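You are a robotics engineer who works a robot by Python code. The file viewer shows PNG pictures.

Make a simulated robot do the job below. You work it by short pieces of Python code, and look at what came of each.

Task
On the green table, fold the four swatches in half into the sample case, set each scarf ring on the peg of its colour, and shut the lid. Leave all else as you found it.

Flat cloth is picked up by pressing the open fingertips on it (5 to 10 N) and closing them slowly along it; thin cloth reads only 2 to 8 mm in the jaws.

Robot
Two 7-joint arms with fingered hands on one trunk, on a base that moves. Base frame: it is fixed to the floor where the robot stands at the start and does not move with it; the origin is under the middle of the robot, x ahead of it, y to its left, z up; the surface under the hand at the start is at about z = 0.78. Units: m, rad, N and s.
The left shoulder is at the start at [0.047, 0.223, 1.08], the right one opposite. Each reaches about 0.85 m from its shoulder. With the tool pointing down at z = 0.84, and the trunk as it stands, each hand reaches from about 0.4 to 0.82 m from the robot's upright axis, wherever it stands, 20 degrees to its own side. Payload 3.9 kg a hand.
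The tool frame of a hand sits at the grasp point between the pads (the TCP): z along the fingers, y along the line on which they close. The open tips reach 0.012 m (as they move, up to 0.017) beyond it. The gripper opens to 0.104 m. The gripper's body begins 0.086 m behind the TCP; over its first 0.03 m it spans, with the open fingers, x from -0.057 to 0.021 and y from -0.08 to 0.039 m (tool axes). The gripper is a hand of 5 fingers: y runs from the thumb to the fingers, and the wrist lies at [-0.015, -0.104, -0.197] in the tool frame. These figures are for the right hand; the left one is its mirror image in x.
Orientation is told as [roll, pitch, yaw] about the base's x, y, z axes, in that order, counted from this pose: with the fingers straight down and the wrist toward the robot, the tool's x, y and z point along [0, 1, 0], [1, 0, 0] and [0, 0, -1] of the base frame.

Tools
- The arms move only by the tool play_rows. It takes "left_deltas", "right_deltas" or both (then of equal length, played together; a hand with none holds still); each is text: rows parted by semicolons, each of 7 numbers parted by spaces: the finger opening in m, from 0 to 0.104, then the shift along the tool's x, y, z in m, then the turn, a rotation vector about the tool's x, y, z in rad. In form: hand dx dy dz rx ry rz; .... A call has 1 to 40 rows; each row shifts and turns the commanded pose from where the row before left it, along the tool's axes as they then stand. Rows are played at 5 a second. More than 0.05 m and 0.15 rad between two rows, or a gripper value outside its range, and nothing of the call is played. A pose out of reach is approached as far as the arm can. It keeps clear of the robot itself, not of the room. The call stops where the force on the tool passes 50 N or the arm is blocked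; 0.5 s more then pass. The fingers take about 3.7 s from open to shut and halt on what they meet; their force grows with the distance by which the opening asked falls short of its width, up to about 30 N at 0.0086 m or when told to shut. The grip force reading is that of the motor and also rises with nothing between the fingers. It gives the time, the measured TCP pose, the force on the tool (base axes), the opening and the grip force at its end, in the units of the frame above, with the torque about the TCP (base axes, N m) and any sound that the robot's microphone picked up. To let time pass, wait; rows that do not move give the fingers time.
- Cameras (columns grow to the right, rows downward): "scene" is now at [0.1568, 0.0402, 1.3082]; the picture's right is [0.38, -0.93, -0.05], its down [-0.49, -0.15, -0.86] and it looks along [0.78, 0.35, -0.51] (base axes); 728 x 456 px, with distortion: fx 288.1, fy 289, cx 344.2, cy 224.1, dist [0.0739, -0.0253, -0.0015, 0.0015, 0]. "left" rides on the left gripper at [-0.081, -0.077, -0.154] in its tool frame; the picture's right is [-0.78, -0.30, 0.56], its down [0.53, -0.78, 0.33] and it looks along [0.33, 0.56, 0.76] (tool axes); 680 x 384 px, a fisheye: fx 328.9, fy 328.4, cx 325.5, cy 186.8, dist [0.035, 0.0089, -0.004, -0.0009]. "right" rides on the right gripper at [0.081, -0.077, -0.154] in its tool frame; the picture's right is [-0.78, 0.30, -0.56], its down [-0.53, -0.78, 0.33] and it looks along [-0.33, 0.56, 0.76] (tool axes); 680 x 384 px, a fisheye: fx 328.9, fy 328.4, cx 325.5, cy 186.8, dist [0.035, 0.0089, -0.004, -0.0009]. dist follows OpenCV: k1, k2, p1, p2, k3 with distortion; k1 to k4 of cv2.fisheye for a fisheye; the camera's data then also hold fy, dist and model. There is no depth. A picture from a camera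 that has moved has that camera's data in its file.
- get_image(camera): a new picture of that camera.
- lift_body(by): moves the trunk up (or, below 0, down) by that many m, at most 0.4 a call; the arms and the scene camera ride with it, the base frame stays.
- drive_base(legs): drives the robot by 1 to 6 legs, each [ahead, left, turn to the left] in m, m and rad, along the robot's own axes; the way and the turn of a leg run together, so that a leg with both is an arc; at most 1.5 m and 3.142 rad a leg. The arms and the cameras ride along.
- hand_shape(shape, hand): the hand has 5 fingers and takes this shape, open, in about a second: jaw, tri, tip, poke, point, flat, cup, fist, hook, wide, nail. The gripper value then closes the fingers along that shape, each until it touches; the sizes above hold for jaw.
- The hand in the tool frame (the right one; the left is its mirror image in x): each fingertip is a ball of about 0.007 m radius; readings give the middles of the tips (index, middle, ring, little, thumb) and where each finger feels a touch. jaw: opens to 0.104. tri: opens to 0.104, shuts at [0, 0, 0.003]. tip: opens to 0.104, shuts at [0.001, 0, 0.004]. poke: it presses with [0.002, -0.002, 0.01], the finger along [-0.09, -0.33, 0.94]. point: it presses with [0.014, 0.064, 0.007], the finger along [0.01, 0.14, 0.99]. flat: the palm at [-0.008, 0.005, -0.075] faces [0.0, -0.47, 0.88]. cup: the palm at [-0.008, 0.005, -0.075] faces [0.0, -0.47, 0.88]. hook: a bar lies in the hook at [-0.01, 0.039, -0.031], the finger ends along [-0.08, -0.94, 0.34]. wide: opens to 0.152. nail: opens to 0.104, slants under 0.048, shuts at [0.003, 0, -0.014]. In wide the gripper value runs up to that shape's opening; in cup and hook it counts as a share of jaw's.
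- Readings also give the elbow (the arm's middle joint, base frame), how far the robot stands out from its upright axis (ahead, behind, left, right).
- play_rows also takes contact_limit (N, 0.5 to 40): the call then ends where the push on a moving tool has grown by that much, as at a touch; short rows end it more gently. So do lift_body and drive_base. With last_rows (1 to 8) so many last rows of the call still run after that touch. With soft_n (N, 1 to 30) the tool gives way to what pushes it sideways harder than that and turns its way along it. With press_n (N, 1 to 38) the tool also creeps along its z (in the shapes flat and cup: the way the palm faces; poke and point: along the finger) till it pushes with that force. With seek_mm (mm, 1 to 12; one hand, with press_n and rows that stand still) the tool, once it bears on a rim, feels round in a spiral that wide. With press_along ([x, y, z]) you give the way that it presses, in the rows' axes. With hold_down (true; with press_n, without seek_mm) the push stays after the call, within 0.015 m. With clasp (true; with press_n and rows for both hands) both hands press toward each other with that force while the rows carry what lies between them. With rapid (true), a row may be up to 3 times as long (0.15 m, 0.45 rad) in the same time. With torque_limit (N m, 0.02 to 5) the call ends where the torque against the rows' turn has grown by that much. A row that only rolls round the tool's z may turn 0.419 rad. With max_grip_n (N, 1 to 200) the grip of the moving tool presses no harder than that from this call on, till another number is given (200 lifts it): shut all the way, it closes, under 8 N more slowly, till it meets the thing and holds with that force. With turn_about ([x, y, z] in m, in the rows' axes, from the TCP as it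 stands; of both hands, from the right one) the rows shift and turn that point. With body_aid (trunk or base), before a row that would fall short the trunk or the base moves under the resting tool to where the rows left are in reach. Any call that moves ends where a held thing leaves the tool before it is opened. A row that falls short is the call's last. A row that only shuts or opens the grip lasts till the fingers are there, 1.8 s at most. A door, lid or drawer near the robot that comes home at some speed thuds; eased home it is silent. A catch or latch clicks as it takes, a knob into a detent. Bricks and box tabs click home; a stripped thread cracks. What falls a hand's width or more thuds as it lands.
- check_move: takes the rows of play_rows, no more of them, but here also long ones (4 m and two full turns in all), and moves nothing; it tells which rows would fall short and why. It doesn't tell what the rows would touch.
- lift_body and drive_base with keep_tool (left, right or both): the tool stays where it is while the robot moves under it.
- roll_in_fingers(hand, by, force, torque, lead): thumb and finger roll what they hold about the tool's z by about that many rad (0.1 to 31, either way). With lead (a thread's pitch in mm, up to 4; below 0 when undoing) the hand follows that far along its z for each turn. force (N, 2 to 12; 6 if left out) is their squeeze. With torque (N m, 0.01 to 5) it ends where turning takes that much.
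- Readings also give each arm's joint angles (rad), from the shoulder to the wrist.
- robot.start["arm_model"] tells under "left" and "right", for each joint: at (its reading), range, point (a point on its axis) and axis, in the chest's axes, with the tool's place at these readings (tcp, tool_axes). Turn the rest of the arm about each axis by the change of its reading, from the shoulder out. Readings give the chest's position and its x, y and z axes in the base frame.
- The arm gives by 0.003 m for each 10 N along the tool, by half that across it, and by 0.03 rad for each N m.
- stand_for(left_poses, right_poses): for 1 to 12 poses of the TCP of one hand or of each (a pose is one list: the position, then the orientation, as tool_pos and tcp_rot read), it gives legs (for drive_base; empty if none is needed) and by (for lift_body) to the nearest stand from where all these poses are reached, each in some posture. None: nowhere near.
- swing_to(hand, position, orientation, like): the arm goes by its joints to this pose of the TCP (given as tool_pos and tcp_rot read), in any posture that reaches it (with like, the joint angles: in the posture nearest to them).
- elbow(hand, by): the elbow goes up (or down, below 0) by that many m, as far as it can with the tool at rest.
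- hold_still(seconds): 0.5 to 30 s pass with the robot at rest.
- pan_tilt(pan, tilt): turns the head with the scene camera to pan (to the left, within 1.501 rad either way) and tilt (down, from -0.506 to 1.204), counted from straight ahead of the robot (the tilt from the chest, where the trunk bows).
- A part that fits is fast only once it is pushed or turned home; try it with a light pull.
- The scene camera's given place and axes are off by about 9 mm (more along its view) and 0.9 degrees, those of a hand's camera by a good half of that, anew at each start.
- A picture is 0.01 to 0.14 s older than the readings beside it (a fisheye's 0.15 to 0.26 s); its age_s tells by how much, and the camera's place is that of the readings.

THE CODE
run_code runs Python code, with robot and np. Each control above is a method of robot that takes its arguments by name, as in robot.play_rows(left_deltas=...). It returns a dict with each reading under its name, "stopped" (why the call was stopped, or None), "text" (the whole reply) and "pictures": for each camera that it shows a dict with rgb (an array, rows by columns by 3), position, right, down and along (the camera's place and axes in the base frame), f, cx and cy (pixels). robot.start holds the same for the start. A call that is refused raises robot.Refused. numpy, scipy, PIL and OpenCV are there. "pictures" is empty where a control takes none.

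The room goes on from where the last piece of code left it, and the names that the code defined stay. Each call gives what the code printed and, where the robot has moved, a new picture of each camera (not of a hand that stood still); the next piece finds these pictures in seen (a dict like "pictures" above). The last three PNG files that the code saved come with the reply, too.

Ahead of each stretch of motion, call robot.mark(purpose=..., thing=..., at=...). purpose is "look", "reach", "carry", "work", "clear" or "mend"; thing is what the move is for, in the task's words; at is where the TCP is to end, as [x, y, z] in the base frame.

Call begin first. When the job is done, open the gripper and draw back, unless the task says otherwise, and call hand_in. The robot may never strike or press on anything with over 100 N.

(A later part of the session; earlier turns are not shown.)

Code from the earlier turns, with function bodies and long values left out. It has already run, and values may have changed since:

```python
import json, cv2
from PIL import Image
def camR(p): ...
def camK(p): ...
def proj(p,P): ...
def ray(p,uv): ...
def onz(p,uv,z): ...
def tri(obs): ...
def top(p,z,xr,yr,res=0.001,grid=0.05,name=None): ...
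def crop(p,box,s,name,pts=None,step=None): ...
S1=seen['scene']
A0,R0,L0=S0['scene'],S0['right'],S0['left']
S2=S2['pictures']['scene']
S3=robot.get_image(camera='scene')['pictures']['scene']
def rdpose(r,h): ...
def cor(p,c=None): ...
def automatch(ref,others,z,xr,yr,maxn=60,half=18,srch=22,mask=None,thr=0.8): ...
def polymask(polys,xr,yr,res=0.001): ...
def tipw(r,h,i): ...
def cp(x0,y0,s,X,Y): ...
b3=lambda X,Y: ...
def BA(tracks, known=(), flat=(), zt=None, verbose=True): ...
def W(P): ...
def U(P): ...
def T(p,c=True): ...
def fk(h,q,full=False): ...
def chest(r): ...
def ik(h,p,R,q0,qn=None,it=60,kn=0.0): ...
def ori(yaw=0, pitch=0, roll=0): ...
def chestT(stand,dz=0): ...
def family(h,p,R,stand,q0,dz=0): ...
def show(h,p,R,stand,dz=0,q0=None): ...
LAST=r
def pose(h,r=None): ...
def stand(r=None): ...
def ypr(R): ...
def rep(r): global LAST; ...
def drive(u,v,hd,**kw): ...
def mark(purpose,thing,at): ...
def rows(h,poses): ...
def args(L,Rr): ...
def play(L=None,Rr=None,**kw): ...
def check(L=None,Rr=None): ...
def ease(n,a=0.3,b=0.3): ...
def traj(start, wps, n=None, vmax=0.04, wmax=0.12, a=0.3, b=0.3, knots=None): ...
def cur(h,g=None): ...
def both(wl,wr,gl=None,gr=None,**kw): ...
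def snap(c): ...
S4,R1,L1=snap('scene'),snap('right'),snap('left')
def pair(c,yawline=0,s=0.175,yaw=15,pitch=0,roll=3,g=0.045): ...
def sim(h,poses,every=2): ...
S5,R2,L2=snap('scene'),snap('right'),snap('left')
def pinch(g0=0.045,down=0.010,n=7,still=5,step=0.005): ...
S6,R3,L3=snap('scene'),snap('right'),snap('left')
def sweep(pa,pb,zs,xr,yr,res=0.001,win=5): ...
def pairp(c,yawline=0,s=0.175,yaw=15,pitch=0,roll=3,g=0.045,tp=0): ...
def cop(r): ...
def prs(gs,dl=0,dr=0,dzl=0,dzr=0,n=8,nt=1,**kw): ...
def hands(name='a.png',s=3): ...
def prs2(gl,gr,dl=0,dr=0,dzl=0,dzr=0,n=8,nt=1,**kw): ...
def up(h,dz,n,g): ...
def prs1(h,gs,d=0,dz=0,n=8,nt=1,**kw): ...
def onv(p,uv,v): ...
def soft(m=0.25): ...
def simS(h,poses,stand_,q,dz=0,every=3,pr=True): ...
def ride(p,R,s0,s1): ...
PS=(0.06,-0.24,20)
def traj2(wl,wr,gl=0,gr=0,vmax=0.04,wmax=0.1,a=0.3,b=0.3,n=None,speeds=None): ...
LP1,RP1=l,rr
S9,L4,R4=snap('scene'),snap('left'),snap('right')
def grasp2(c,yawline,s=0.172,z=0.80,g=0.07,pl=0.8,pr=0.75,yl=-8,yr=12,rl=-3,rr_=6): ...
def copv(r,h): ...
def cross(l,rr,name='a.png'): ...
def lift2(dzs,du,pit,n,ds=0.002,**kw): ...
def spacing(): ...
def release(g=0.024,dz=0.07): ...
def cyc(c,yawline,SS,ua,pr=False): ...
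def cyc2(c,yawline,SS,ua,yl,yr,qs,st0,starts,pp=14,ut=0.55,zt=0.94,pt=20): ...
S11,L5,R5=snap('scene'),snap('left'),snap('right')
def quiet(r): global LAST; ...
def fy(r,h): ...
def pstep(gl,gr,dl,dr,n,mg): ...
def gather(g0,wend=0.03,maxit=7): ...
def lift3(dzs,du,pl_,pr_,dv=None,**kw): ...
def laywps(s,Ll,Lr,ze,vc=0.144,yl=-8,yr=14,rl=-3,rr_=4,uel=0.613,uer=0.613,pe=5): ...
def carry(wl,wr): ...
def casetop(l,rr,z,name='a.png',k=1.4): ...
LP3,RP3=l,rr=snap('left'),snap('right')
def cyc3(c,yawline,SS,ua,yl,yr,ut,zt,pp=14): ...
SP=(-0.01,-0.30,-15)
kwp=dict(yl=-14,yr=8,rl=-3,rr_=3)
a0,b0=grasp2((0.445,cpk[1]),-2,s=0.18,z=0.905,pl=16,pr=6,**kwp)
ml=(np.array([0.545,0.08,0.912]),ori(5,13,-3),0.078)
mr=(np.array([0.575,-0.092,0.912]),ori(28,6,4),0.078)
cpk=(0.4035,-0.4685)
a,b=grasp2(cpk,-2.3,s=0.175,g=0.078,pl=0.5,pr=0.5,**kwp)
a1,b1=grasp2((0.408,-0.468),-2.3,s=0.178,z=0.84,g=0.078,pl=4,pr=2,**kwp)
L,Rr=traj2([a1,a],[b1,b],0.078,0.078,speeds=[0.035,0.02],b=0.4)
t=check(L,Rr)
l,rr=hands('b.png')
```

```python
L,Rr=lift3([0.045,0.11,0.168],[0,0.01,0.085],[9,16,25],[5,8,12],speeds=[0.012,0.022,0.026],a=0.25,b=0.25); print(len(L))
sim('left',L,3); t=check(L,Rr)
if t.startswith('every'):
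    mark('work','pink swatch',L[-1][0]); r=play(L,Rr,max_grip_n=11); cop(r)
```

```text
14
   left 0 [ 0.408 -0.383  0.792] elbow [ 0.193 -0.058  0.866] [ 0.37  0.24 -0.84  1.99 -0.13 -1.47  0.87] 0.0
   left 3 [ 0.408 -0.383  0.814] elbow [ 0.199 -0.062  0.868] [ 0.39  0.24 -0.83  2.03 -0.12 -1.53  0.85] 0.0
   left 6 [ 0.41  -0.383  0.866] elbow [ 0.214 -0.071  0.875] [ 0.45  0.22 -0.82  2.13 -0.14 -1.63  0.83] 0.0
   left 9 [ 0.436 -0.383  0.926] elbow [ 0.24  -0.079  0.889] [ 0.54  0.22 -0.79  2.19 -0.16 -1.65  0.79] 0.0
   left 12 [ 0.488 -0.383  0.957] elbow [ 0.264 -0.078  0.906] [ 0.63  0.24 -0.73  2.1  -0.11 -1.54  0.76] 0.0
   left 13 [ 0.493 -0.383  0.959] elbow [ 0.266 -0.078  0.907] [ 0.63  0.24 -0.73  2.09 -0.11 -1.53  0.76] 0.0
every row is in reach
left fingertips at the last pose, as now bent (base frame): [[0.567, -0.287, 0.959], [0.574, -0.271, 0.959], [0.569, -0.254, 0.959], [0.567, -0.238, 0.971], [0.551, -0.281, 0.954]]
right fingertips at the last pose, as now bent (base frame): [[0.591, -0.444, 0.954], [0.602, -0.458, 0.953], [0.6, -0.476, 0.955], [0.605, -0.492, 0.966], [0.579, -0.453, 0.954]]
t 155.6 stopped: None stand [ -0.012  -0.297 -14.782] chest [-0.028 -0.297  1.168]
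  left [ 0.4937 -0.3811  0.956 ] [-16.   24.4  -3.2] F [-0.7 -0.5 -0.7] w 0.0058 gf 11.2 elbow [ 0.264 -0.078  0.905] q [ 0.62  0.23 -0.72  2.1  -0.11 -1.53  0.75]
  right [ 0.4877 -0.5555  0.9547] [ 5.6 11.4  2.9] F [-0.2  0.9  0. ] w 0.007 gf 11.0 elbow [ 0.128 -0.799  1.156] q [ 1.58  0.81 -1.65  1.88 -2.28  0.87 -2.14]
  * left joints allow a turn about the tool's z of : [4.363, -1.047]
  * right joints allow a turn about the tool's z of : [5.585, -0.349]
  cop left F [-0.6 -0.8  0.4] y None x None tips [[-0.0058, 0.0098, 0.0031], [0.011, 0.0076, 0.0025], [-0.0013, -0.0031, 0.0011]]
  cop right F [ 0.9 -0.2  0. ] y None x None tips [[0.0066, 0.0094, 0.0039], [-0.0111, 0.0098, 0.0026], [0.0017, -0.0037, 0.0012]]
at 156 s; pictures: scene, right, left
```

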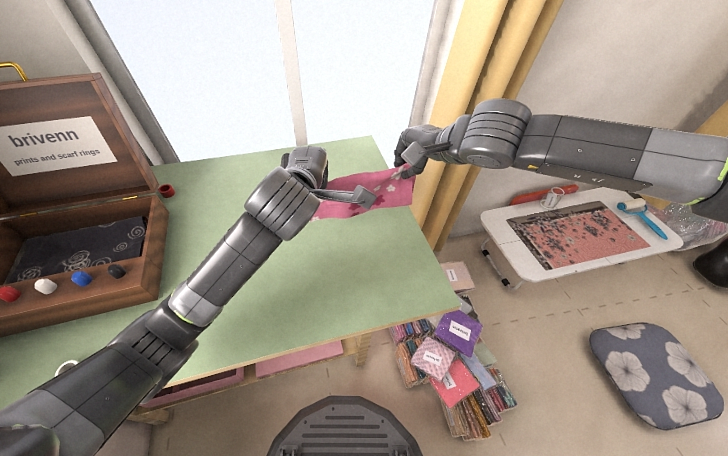

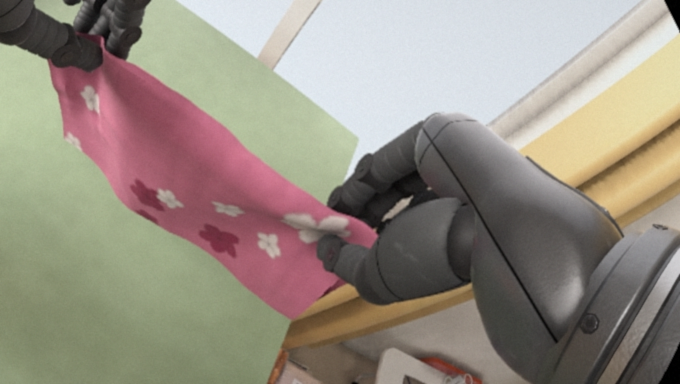

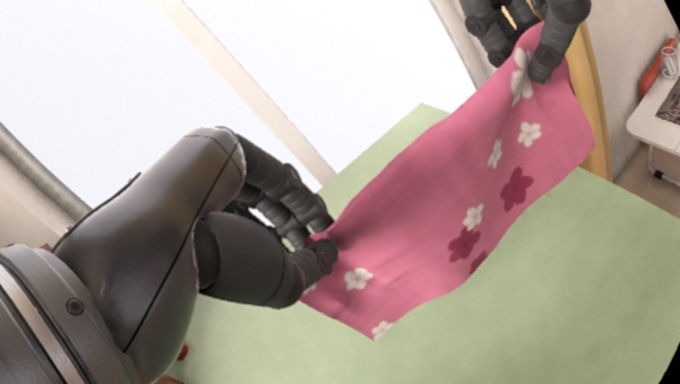

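```python
S14,l,rr=snap('scene'),snap('left'),snap('right')
print(tri([(T(S14),(313,220)),(T(l),(375,340)),(T(rr),(63,137))]),tri([(T(S14),(411,205)),(T(l),(595,146)),(T(rr),(294,320))]))
wl,wr=laywps(spacing()-0.003,0.108,0.10,0.828,vc=0.145,uel=0.611,uer=0.605,pe=3)
post=ride(*pose('left'),stand(),PS); mid=(np.array([0.452,0.06,0.99]),ori(2,22,-3),0)
E3,e3,Q3=simS('left',traj((*post,0),[mid]+wl,n=30),PS,np.array(LAST['left_joint angles']),pr=False); print(post[0],E3[:,1].max())
mark('carry','pink swatch',wl[-1][0])
if E3[:,1].max()<0.25:
    drive(*PS); L,Rr=carry(wl,wr); print(len(L)); sim('left',L,3); check(L,Rr)
```

```text
(array([ 0.4918, -0.3565,  0.8584]), [0.0011, 0.0026, 0.0019]) (array([ 0.4775, -0.5891,  0.8618]), [0.0021, 0.0008, 0.0016])
[ 0.5235 -0.0202  0.956 ] 0.26131396960090736
at 156 s; pictures: none, as the robot has not moved
```

```python
rep(robot.elbow(hand='left',by=-0.02))
drive(*PS); L,Rr=carry(wl,wr); print(len(L)); sim('left',L,3); check(L,Rr)
```

```text
t 156.7 stopped: None stand [ -0.012  -0.297 -14.782] chest [-0.029 -0.298  1.168]
  left [ 0.4929 -0.3816  0.9561] [-16.   24.4  -3.2] F [-0.8 -0.6 -0.3] w 0.0058 gf 10.5 elbow [ 0.236 -0.105  0.886] q [ 0.53  0.12 -0.61  2.1  -0.18 -1.51  0.61]
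  right [ 0.4871 -0.5562  0.9548] [ 5.6 11.4  2.9] F [-0.2  0.7 -0.3] w 0.007 gf 11.2 elbow [ 0.128 -0.799  1.157] q [ 1.58  0.81 -1.65  1.88 -2.28  0.87 -2.14]
t 159.4 stopped: None stand [ 0.06  -0.248 20.169] chest [ 0.044 -0.251  1.168]
  left [ 0.52   -0.0205  0.9561] [18.9 24.4 -3.2] F [-0.3 -0.6 -0.6] w 0.0058 gf 10.8 elbow [0.151 0.059 0.887] q [ 0.54  0.13 -0.61  2.1  -0.18 -1.51  0.61]
  right [ 0.6151 -0.1668  0.9544] [40.5 11.4  2.9] F [-0.4  0.5  0.1] w 0.005 gf 10.9 elbow [ 0.459 -0.572  1.156] q [ 1.58  0.81 -1.65  1.88 -2.28  0.87 -2.14]
22
   left 0 [ 0.518 -0.019  0.957] elbow [0.15  0.06  0.887] [ 0.54  0.13 -0.6   2.1  -0.16 -1.51  0.6 ] 0.0001
   left 3 [0.491 0.003 0.974] elbow [0.133 0.093 0.892] [ 0.53  0.24 -0.5   2.21  0.07 -1.52  0.5 ] 0.0
   left 6 [0.453 0.057 0.99 ] elbow [0.094 0.15  0.907] [ 0.49  0.44 -0.26  2.28  0.5  -1.48  0.33] 0.0
   left 9 [0.423 0.164 0.992] elbow [0.03  0.203 0.936] [ 0.39  0.69  0.04  2.11  0.98 -1.32  0.01] 0.0001
   left 12 [0.41  0.231 0.99 ] elbow [0.015 0.223 0.957] [ 0.4   0.78  0.14  1.91  1.21 -1.31 -0.22] 0.0001
   left 15 [0.418 0.231 0.933] elbow [0.017 0.215 0.947] [ 0.38  0.75  0.05  1.84  1.13 -1.28 -0.26] 0.0
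   left 18 [0.475 0.231 0.903] elbow [0.075 0.208 0.952] [ 0.58  0.65 -0.14  1.62  1.03 -1.28 -0.29] 0.0
   left 21 [0.51  0.231 0.89 ] elbow [0.112 0.2   0.959] [ 0.69  0.59 -0.22  1.46  0.97 -1.27 -0.32] 0.0001
every row is in reach
left fingertips at the last pose, as now bent (base frame): [[0.467, 0.318, 0.888], [0.464, 0.334, 0.887], [0.459, 0.35, 0.889], [0.459, 0.366, 0.901], [0.454, 0.322, 0.889]]
right fingertips at the last pose, as now bent (base frame): [[0.495, 0.166, 0.888], [0.503, 0.149, 0.887], [0.505, 0.132, 0.888], [0.512, 0.117, 0.9], [0.486, 0.154, 0.888]]
at 159 s; pictures: scene, right, left
```

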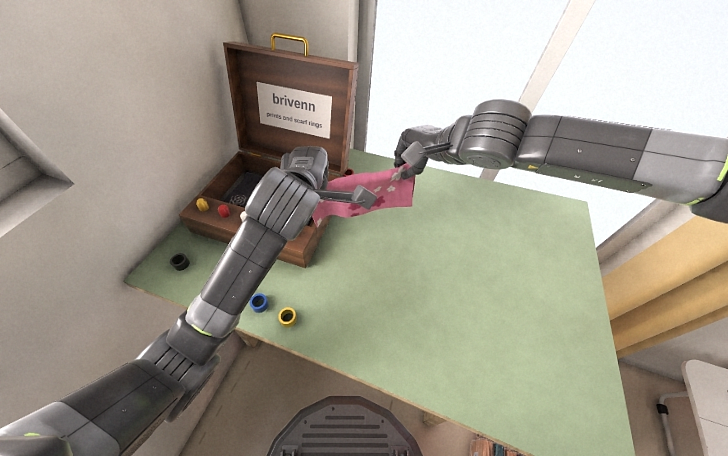

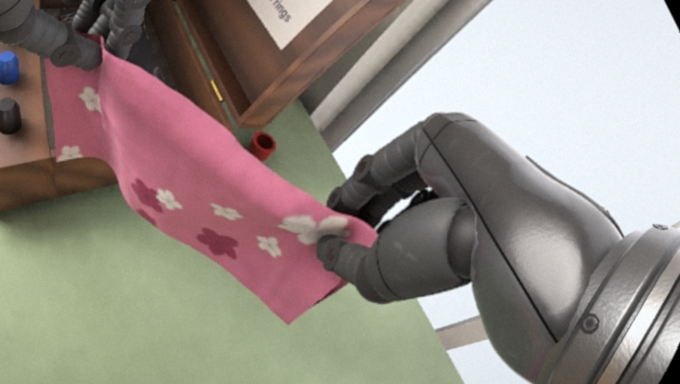

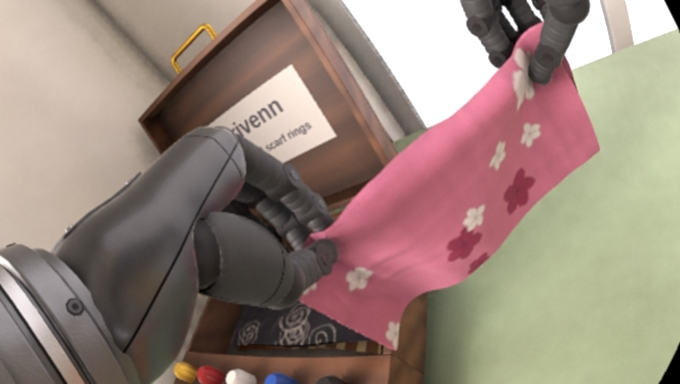

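```python
t=check(L+[wl[4],wl[5],wl[6]],Rr+[wr[4],wr[5],wr[6]])
if t.startswith('every'): r=play(L,Rr)
```

```text
every row is in reach
left fingertips at the last pose, as now bent (base frame): [[0.566, 0.337, 0.825], [0.562, 0.354, 0.825], [0.559, 0.37, 0.827], [0.559, 0.385, 0.839], [0.553, 0.341, 0.827]]
right fingertips at the last pose, as now bent (base frame): [[0.588, 0.184, 0.825], [0.596, 0.167, 0.825], [0.598, 0.15, 0.826], [0.606, 0.136, 0.837], [0.579, 0.172, 0.827]]
t 165.5 stopped: None stand [ 0.06  -0.248 20.169] chest [ 0.044 -0.247  1.168]
  left [0.5097 0.23   0.8898] [-8.   8.1 -3. ] F [-0.2  0.  -0.4] w 0.0058 gf 11.1 elbow [0.105 0.211 0.965] q [ 0.7   0.63 -0.28  1.48  1.   -1.23 -0.28]
  right [0.5092 0.0595 0.8901] [14.   8.1  4.1] F [-0.2 -0.2 -0.2] w 0.0051 gf 10.7 elbow [ 0.444 -0.298  1.11 ] q [ 1.44 -0.06 -1.68  1.4  -2.52  1.44 -1.43]
  * left joints allow a turn about the tool's z of : [1.396, -2.443]
  * right joints allow a turn about the tool's z of : [0.873, -1.222]
at 166 s; pictures: scene, right, left
```

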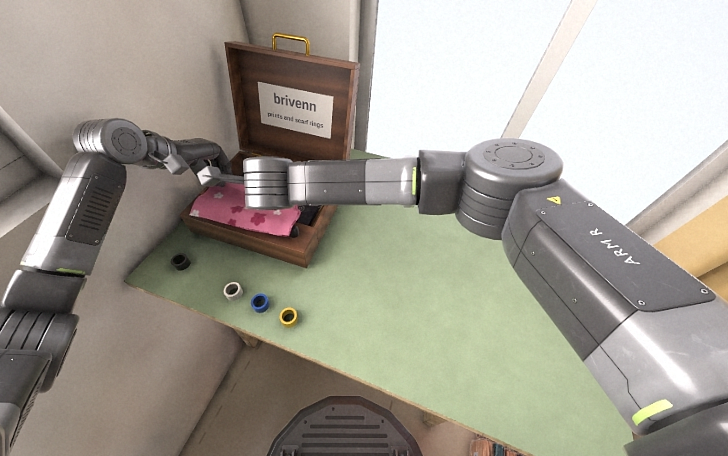

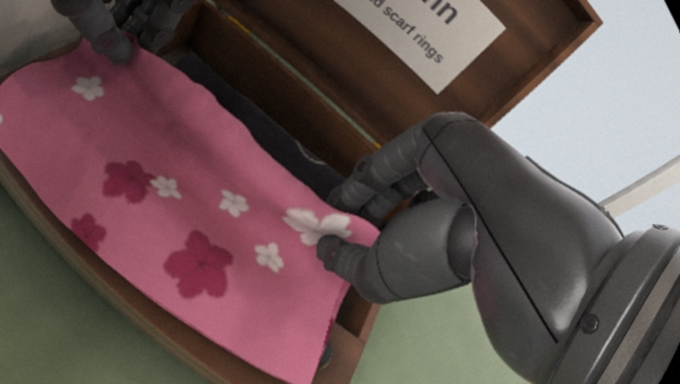

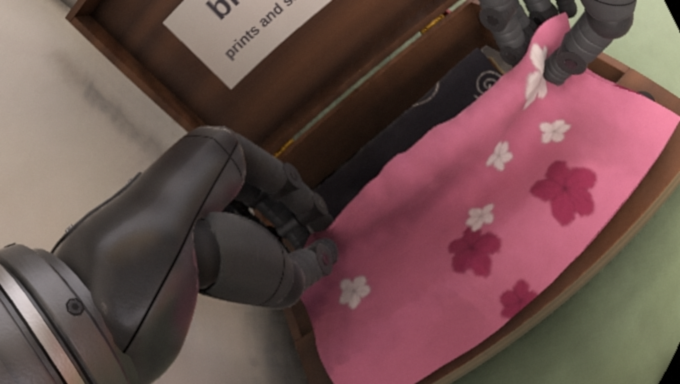

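```python
L,Rr=traj2(wl[4:],wr[4:],speeds=[0.018,0.015,0.012],a=0.15,b=0.3)
r=play(L,Rr)
l,rr=snap('left'),snap('right'); casetop(l,rr,0.806,k=1.3)
```

```text
t 167.9 stopped: None stand [ 0.06  -0.248 20.169] chest [ 0.045 -0.247  1.168]
  left [0.6115 0.2313 0.828 ] [-7.9  3.  -3.1] F [-0.8 -0.1 -0.3] w 0.0058 gf 11.2 elbow [0.216 0.164 1.006] q [ 1.01  0.35 -0.42  0.79  0.92 -1.08 -0.52]
  right [0.6049 0.0588 0.8274] [14.2  3.   3.8] F [-0.3 -0.   0. ] w 0.0051 gf 11.1 elbow [ 0.433 -0.287  1.086] q [ 1.37 -0.1  -1.68  0.93 -2.42  1.09 -1.71]
  * left joints allow a turn about the tool's z of : [0.349, -1.745]
  * right joints allow a turn about the tool's z of : [0.524, -0.873]
at 168 s; pictures: scene, right, left, a.png
```

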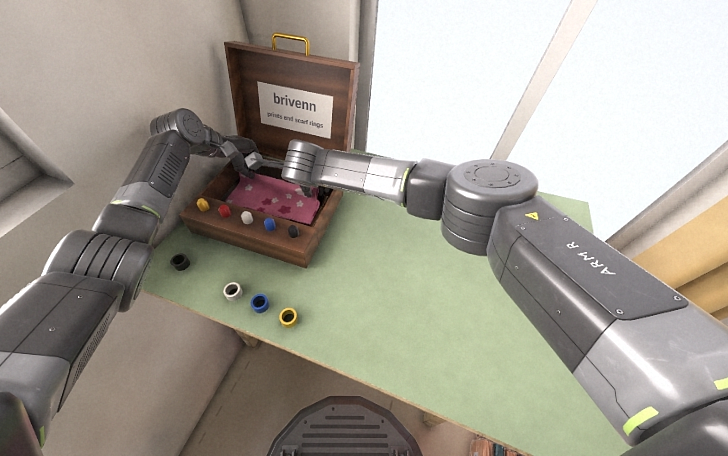

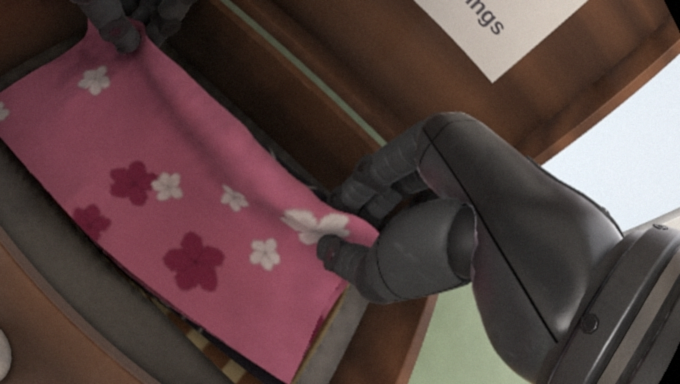

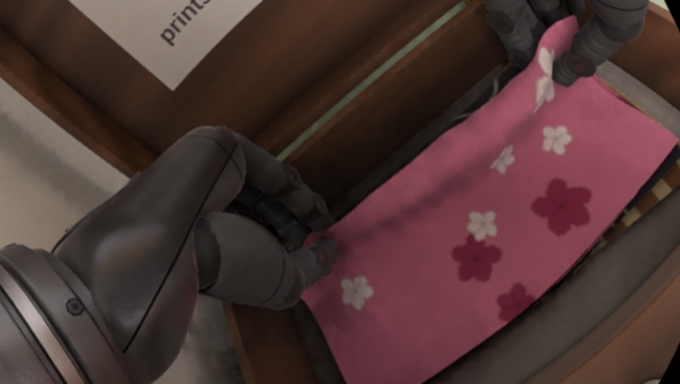

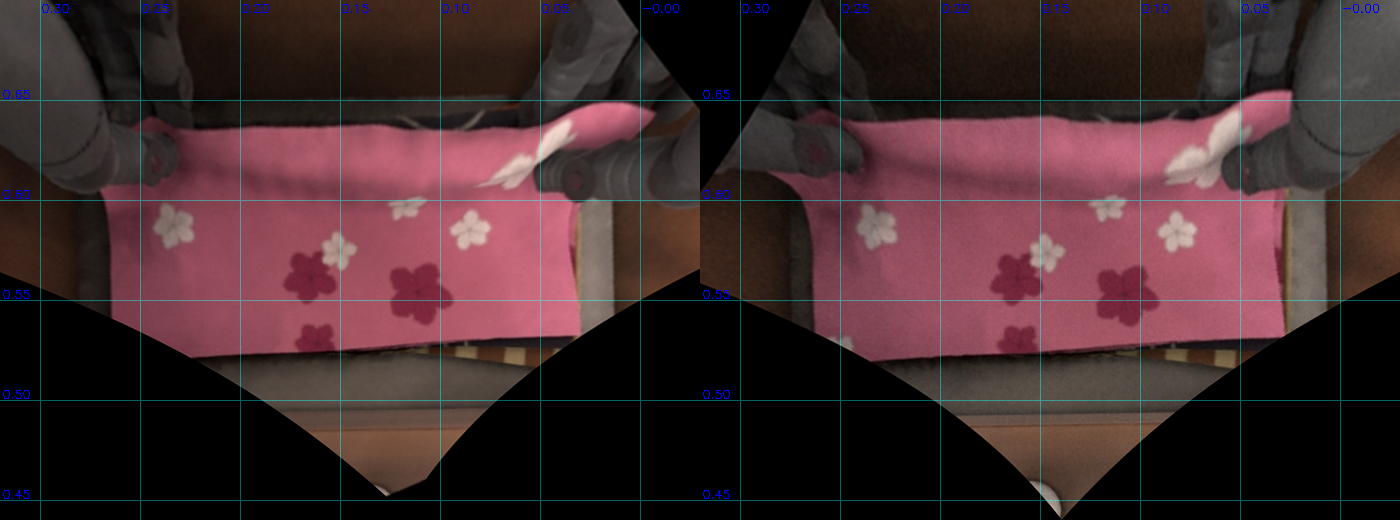

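```python
mark('clear','pink swatch',(0.591,0.231,0.898))
r=play(*release())
LP4,RP4=l,rr=snap('left'),snap('right'); casetop(l,rr,0.806,k=1.4)
Z,Q=sweep(l,rr,np.arange(0.79,0.84,0.0005),(0.50,0.66),(0.03,0.27),win=5)
print(np.where(Q>0.6,Z,np.nan)[15:140:15,20::25].round(3))
```

```text
t 170.4 stopped: None stand [ 0.06  -0.248 20.169] chest [ 0.045 -0.247  1.168]
  left [0.5914 0.2309 0.8982] [-7.9  5.9 -3. ] F [-0.4  0.8 -0.6] w 0.0429 gf 0.1 elbow [0.191 0.187 1.003] q [ 0.97  0.45 -0.38  1.09  0.93 -1.22 -0.38]
  right [0.5863 0.0582 0.8982] [14.1  5.9  3.5] F [-0.  -0.1  0.1] w 0.0438 gf 0.1 elbow [ 0.448 -0.301  1.12 ] q [ 1.48 -0.05 -1.64  1.15 -2.42  1.26 -1.65]
  * left joints allow a turn about the tool's z of : [0.698, -2.094]
  * right joints allow a turn about the tool's z of : [0.698, -1.047]
[[0.818 0.819 0.821 0.822 0.819 0.819 0.823 0.832 0.832]
 [0.815 0.824 0.831 0.833 0.83  0.828 0.829 0.829 0.835]
 [0.809 0.804 0.836 0.838 0.837 0.832 0.816 0.811 0.816]
 [0.801 0.799 0.832   nan 0.793 0.801 0.801 0.797   nan]
 [0.8   0.799   nan 0.796 0.796 0.798 0.798 0.798   nan]
 [0.803 0.802   nan 0.799 0.797 0.798 0.798 0.799   nan]
 [0.805   nan   nan 0.799 0.799 0.799 0.799   nan   nan]
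 [0.801 0.79  0.793 0.803 0.803 0.801 0.803 0.809 0.815]
 [0.802 0.81  0.815 0.813 0.807 0.811 0.81  0.815 0.818]]
at 170 s; pictures: scene, right, left, a.png
```

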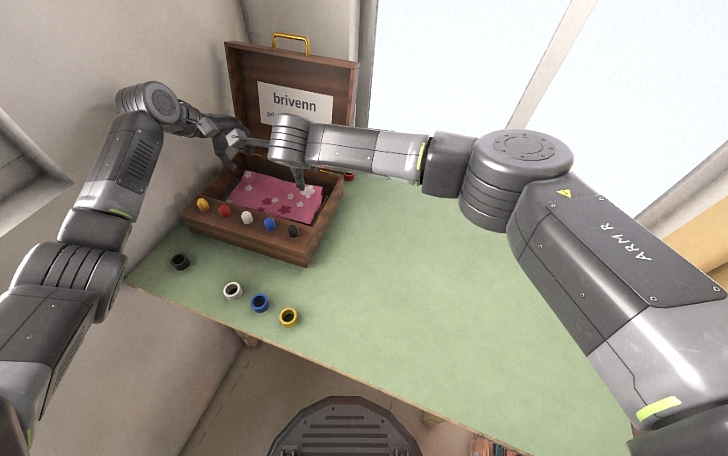

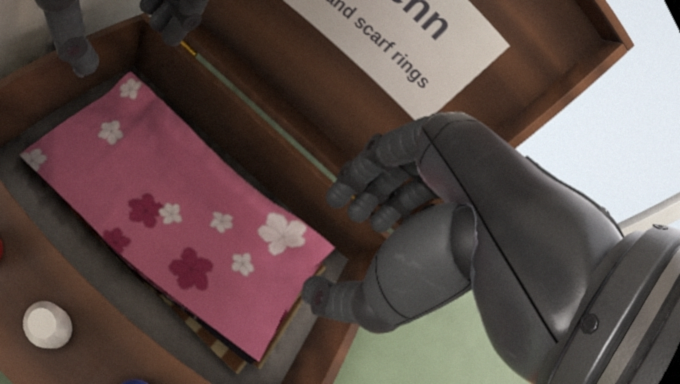

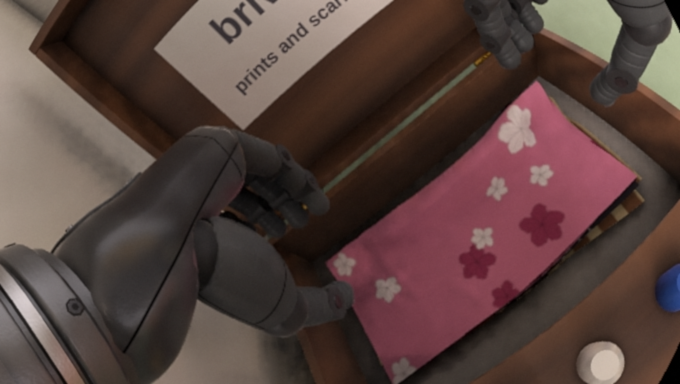

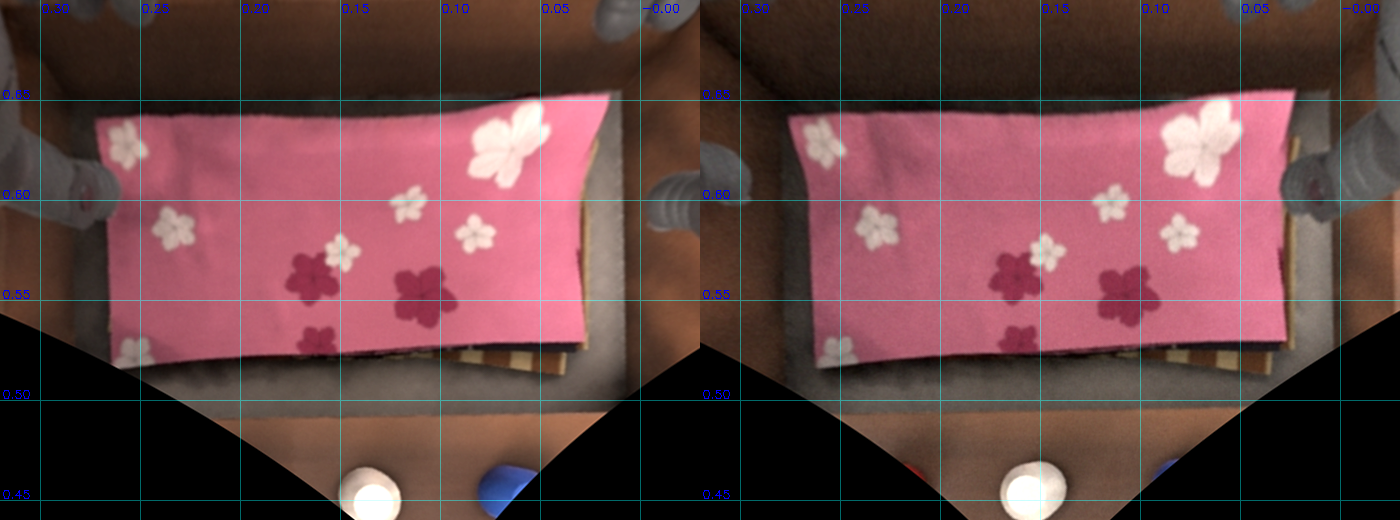

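```python
S15=snap('scene')
def tile(ps,c,z,half=0.03,res=0.00025,k=1.0):
    out=[]
    for p in ps:
        im=top(T(p),z,(c[0]-half,c[0]+half),(c[1]-half,c[1]+half),res=res,grid=0)[:int(2*half/res)-1,:int(2*half/res)-1]
        im=np.clip(im.astype(float)*k,0,255).astype(np.uint8); m=int(half/res)
        for g in np.arange(-0.02,0.021,0.01):
            j=int(m+g/res); cv2.line(im,(j,m-4),(j,m+4),(0,255,255),1); cv2.line(im,(m-4,j),(m+4,j),(0,255,255),1)
        out.append(im)
    return np.hstack(out)
rows_=[tile([R0,S1,S2,S3,S4,S15],c,0.801) for c in((0.3172,0.1057),(0.314,0.0391),(0.3076,-0.0297))]
rows_.append(tile([A0,S1,S2,S5,S4,S15],(0.3376,0.2516),0.805,k=2))
Image.fromarray(np.vstack(rows_)).save('a.png')
rows_=[tile([R0,L0,R1,L1,LP1,RP1],(0.4517,0.0303),0.869,k=1.8),tile([R0,R1,LP1,RP1,LP3,RP3],(0.4517,0.144),0.869),tile([R0,R1,LP1,RP1,LP3,S1],(0.4517,0.087),0.869)]
Image.fromarray(np.vstack(rows_)).save('b.png')
Image.fromarray(np.vstack([tile([R4,L4,L2,L3,S4,S11],(0.735,0.0),z,half=0.03,k=1.5) for z in(0.80,0.808)])).save('c.png')
```

```text
at 170 s; pictures: a.png, b.png, c.png
```

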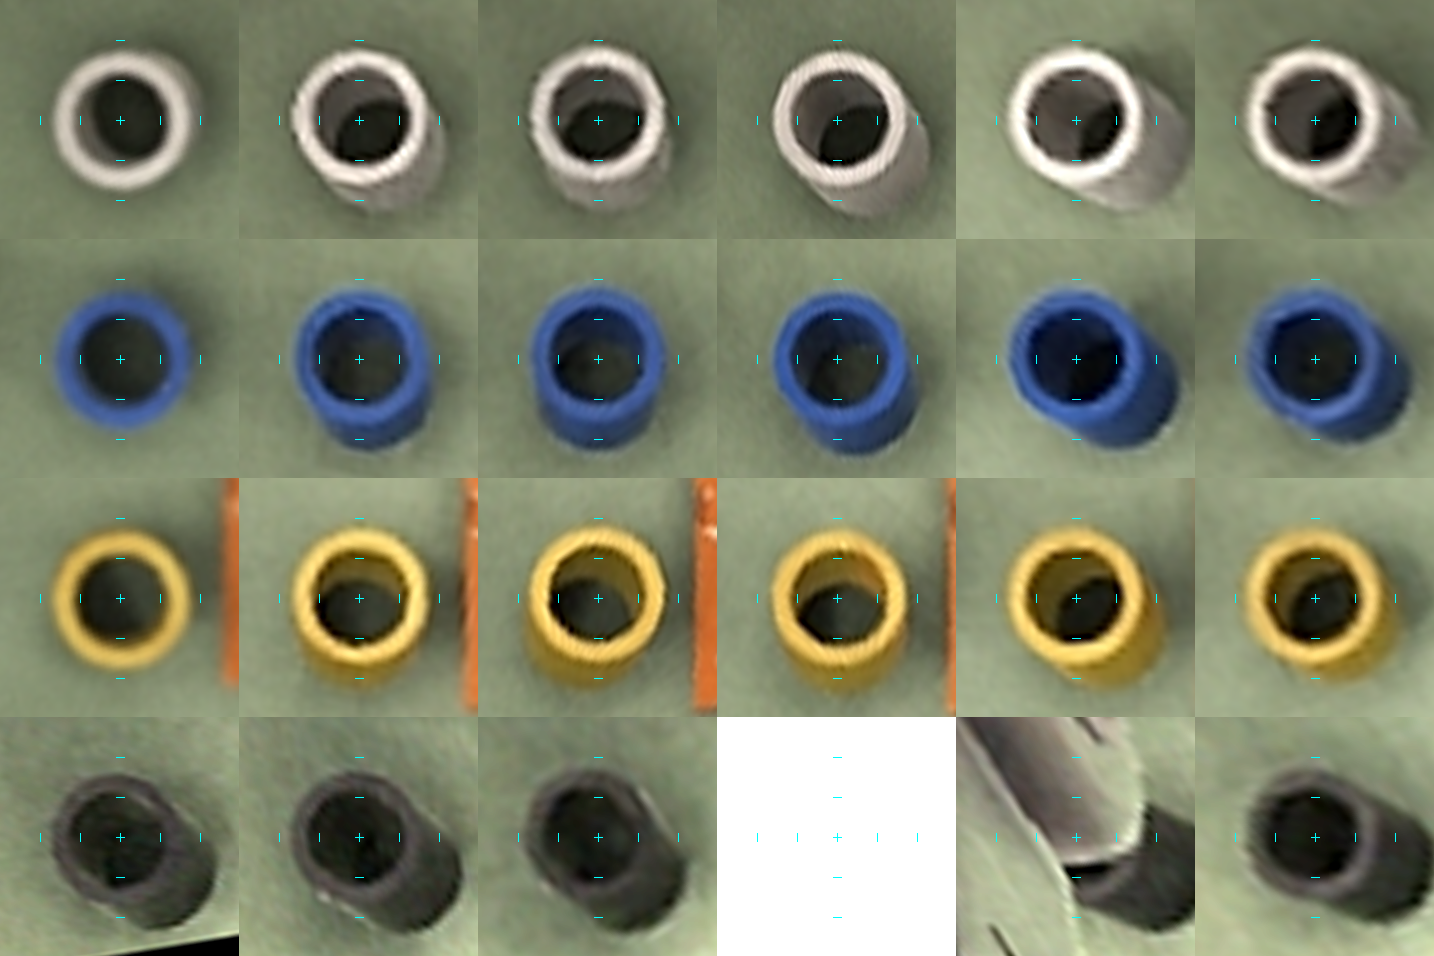

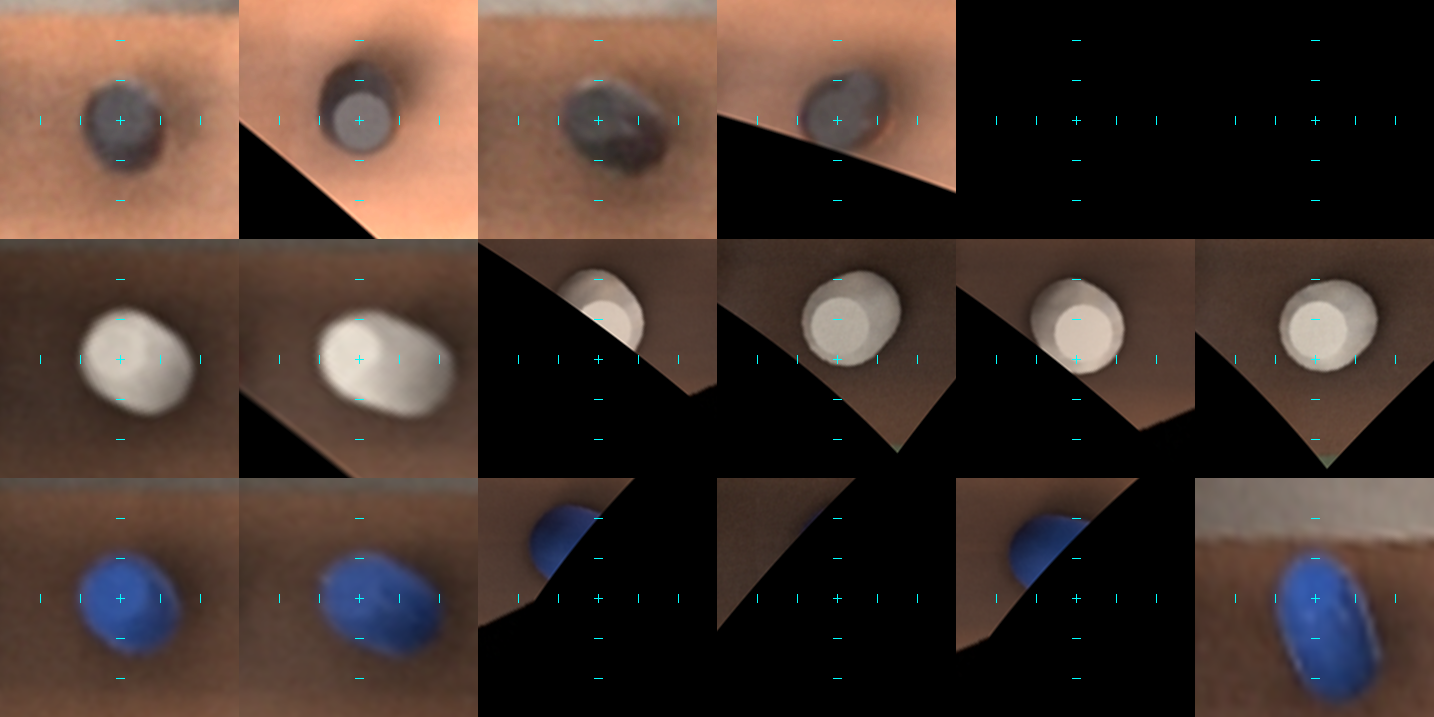

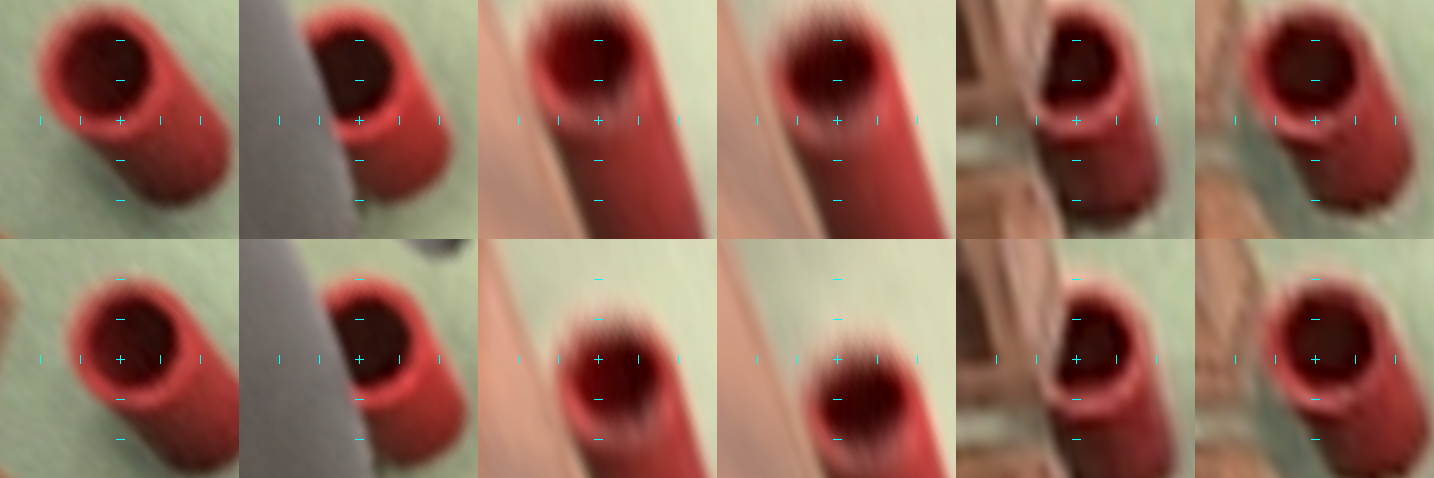

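```python
RING={'black':(0.3385,0.2525,0.805),'blue':(0.3145,0.039,0.802),'white':(0.318,0.1058,0.801),'yellow':(0.308,-0.0297,0.801),'red':(0.745,0.003,0.803)}
PEG={n:np.array([0.459,0.031+0.0565*i,0.869]) for i,n in enumerate(['black','blue','white','red','yellow'])}
def ringpath(n,yp,yq,ph=8):
    r_=np.array(RING[n]); p_=PEG[n]; g=0.05
    return [((r_[0]+0.012,r_[1],0.86),ori(yp,ph),g),((r_[0],r_[1],0.797),ori(yp),g),((r_[0]+0.012,r_[1],0.85),ori(yp,ph*0.7),g),(((r_[0]+p_[0])/2,(r_[1]+p_[1])/2,0.905),ori((yp+yq)/2,ph),g),((p_[0],p_[1],0.90),ori(yq),g),((p_[0],p_[1],0.866),ori(yq),g),((p_[0]-0.01,p_[1],0.905),ori(yq,ph*0.5),g),((0.37,p_[1],0.905),ori(yq,ph),g)]
def runsim(h,SS,q,start,wps,dz=0):
    E=[];ER=[];QQ=[]
    for w in wps:
        e_,er,Q=simS(h,traj(start,[w],n=4),SS,q,dz,pr=False); q=Q[-1]; start=w; E+=list(e_); ER+=list(er); QQ+=list(Q)
    return np.array(E),np.array(ER),np.array(QQ)
for SS,dz in((tuple(stand()),0),((-0.03,-0.22,20),0),((-0.05,-0.22,20),0),((-0.03,-0.22,20),0.05)):
    print(SS,dz); q=np.array(LAST['left_joint angles']); s0=cur('left')
    w0=(np.array([0.42,0.23,0.92]),ori(20,10),0.05)
    E,er,Q=runsim('left',tuple(stand()),q,s0,[w0]); q=Q[-1]; s0=w0
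    for n,yp,yq in(('black',25,15),('blue',15,15),('white',20,20),('yellow',10,25)):
        wp=ringpath(n,yp,yq); E,er,Q=runsim('left',SS,q,s0,wp,dz); q=Q[-1]; s0=wp[-1]
        print('  ',n,'maxv',E[:,1].max().round(3),'minz',E[E[:,2].argmin()].round(3),'err',er.max().round(4),'q4max',Q[:,3].max().round(2),'q6',Q[:,5].min().round(2),'q2',Q[:,1].min().round(2))
```

```text
(np.float64(0.059645711780017444), np.float64(-0.2476306101156622), np.float64(20.168904055116787)) 0
   black maxv 0.217 minz [0.05  0.161 0.902] err 0.0001 q4max 2.45 q6 -1.76 q2 0.37
   blue maxv 0.193 minz [0.038 0.163 0.902] err 0.0001 q4max 2.51 q6 -1.7 q2 0.5
   white maxv 0.21 minz [-0.064  0.181  0.923] err 0.0001 q4max 2.44 q6 -1.61 q2 0.58
   yellow maxv 0.213 minz [-0.007  0.114  0.871] err 0.011 q4max 2.51 q6 -1.64 q2 0.47
(-0.03, -0.22, 20) 0
   black maxv 0.228 minz [0.042 0.156 0.907] err 0.0002 q4max 2.16 q6 -1.69 q2 0.2
   blue maxv 0.188 minz [-0.038  0.164  0.886] err 0.0002 q4max 2.25 q6 -1.68 q2 0.3
   white maxv 0.207 minz [-0.054  0.186  0.898] err 0.0002 q4max 2.2 q6 -1.59 q2 0.37
   yellow maxv 0.238 minz [-0.02   0.134  0.874] err 0.0002 q4max 2.27 q6 -1.65 q2 0.35
(-0.05, -0.22, 20) 0
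   black maxv 0.225 minz [0.035 0.152 0.911] err 0.0002 q4max 2.08 q6 -1.67 q2 0.17
   blue maxv 0.183 minz [-0.041  0.16   0.887] err 0.0002 q4max 2.18 q6 -1.66 q2 0.27
   white maxv 0.202 minz [-0.056  0.182  0.898] err 0.0002 q4max 2.14 q6 -1.57 q2 0.33
   yellow maxv 0.235 minz [-0.024  0.131  0.876] err 0.0002 q4max 2.21 q6 -1.63 q2 0.32
(-0.03, -0.22, 20) 0.05
   black maxv 0.213 minz [0.01  0.14  0.935] err 0.0001 q4max 2.1 q6 -1.55 q2 0.18
   blue maxv 0.173 minz [-0.06   0.146  0.924] err 0.0002 q4max 2.17 q6 -1.53 q2 0.28
   white maxv 0.192 minz [-0.071  0.168  0.935] err 0.0002 q4max 2.12 q6 -1.45 q2 0.34
   yellow maxv 0.225 minz [-0.048  0.116  0.912] err 0.0002 q4max 2.19 q6 -1.48 q2 0.34
at 170 s; pictures: none, as the robot has not moved
```

```python
mark('reach','black scarf ring',(0.3385,0.2525,0.797))
r=rep(robot.hand_shape(shape='tri',hand='left')); print(r['left_fingertips'])
L,Rr=both([((0.535,0.232,0.925),ori(5,8),0.07),((0.465,0.235,0.925),ori(22,8),0.056)],[((0.575,-0.05,0.925),ori(22,6,4),0.044),((0.60,-0.19,0.93),ori(38,6,6),0.044)],0.09,0.044)
sim('left',L,3); t=check(L,Rr)
```

```text
t 171.3 stopped: None stand [ 0.06  -0.248 20.169] chest [ 0.045 -0.247  1.168]
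  left [0.5913 0.2306 0.898 ] [-7.9  5.9 -3. ] F [-0.3  0.7 -0.3] w 0.0939 gf 0.0 elbow [0.19  0.187 1.003] q [ 0.97  0.45 -0.38  1.09  0.93 -1.22 -0.38]
  right [0.586  0.0584 0.8978] [14.1  5.8  3.5] F [ 0.  -0.3  0. ] w 0.0439 gf 0.1 elbow [ 0.448 -0.301  1.12 ] q [ 1.48 -0.05 -1.64  1.15 -2.42  1.26 -1.65]
[[-0.0093, 0.0581, 0.0028], [0.0096, 0.0578, 0.0041], [0.025, -0.0079, -0.0515], [0.036, -0.0096, -0.0578], [-0.0009, -0.0588, 0.0015]]
   left 0 [0.588 0.231 0.9  ] elbow [0.188 0.189 1.   ] [ 0.96  0.46 -0.38  1.11  0.92 -1.22 -0.36] 0.0001
   left 3 [0.546 0.232 0.923] elbow [0.143 0.204 0.978] [ 0.82  0.56 -0.35  1.46  0.77 -1.27 -0.04] 0.0
   left 6 [0.492 0.234 0.925] elbow [0.097 0.211 0.959] [ 0.66  0.64 -0.29  1.75  0.6  -1.37  0.27] 0.0
   left 9 [0.465 0.235 0.925] elbow [0.077 0.212 0.952] [ 0.59  0.66 -0.26  1.86  0.53 -1.43  0.41] 0.0
every row is in reach
left fingertips at the last pose, as now bent (base frame): [[0.465, 0.344, 0.93], [0.455, 0.359, 0.929], [0.385, 0.333, 0.974], [0.377, 0.341, 0.981], [0.363, 0.288, 0.916]]
right fingertips at the last pose, as now bent (base frame): [[0.639, -0.046, 0.928], [0.652, -0.057, 0.927], [0.665, -0.068, 0.929], [0.678, -0.078, 0.939], [0.606, -0.093, 0.922]]
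at 171 s; pictures: scene, left
```

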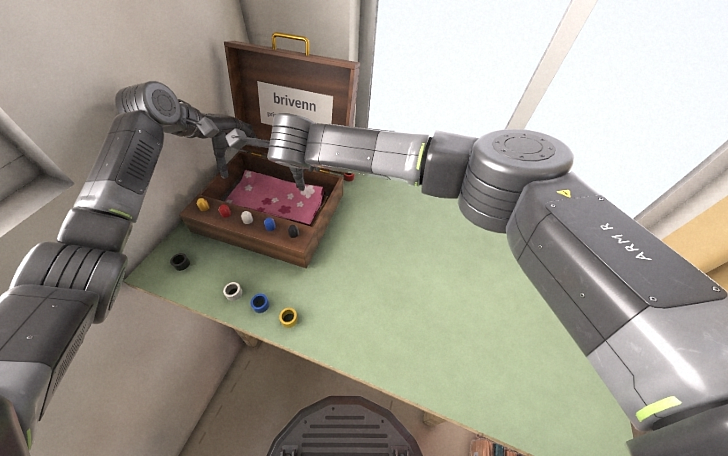

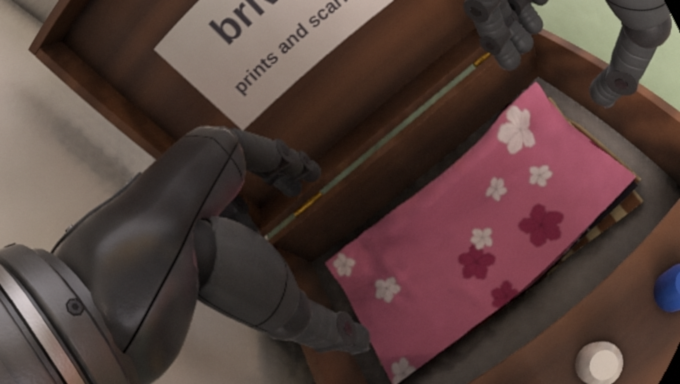

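```python
play(L,Rr)
LA,RA=snap('left'),snap('right')
drive(-0.02,-0.24,20)
LB,RB,SB_=snap('left'),snap('right'),snap('scene')
```

```text
t 175.7 stopped: None stand [ 0.06  -0.248 20.169] chest [ 0.044 -0.249  1.168]
  left [0.4648 0.2348 0.9252] [22.   8.1 -0.1] F [-0.2  0.4 -0.4] w 0.0554 gf 0.0 elbow [0.076 0.209 0.951] q [ 0.58  0.66 -0.25  1.87  0.53 -1.44  0.4 ]
  right [ 0.5999 -0.1902  0.9289] [38.1  6.1  6.2] F [-0.1  0.  -0.2] w 0.0439 gf 0.2 elbow [ 0.452 -0.588  1.15 ] q [ 1.55  0.86 -1.66  1.9  -2.2   0.87 -2.14]
  * left joints allow a turn about the tool's z of : [3.316, -3.491]
  * right joints allow a turn about the tool's z of : [5.585, -0.349]
t 177.4 stopped: None stand [-0.026 -0.232 19.997] chest [-0.037 -0.241  1.168]
  left [0.3858 0.241  0.9251] [21.8  8.1 -0.1] F [-0.7 -0.2 -0.6] w 0.0554 gf 0.0 elbow [-0.003  0.217  0.951] q [ 0.58  0.66 -0.25  1.87  0.53 -1.44  0.4 ]
  right [ 0.5191 -0.1852  0.9288] [37.8  6.2  6.3] F [-0.1  0.5 -0.3] w 0.0439 gf 0.1 elbow [ 0.37  -0.583  1.15 ] q [ 1.55  0.87 -1.66  1.91 -2.2   0.87 -2.14]
at 177 s; pictures: scene, right, left
```

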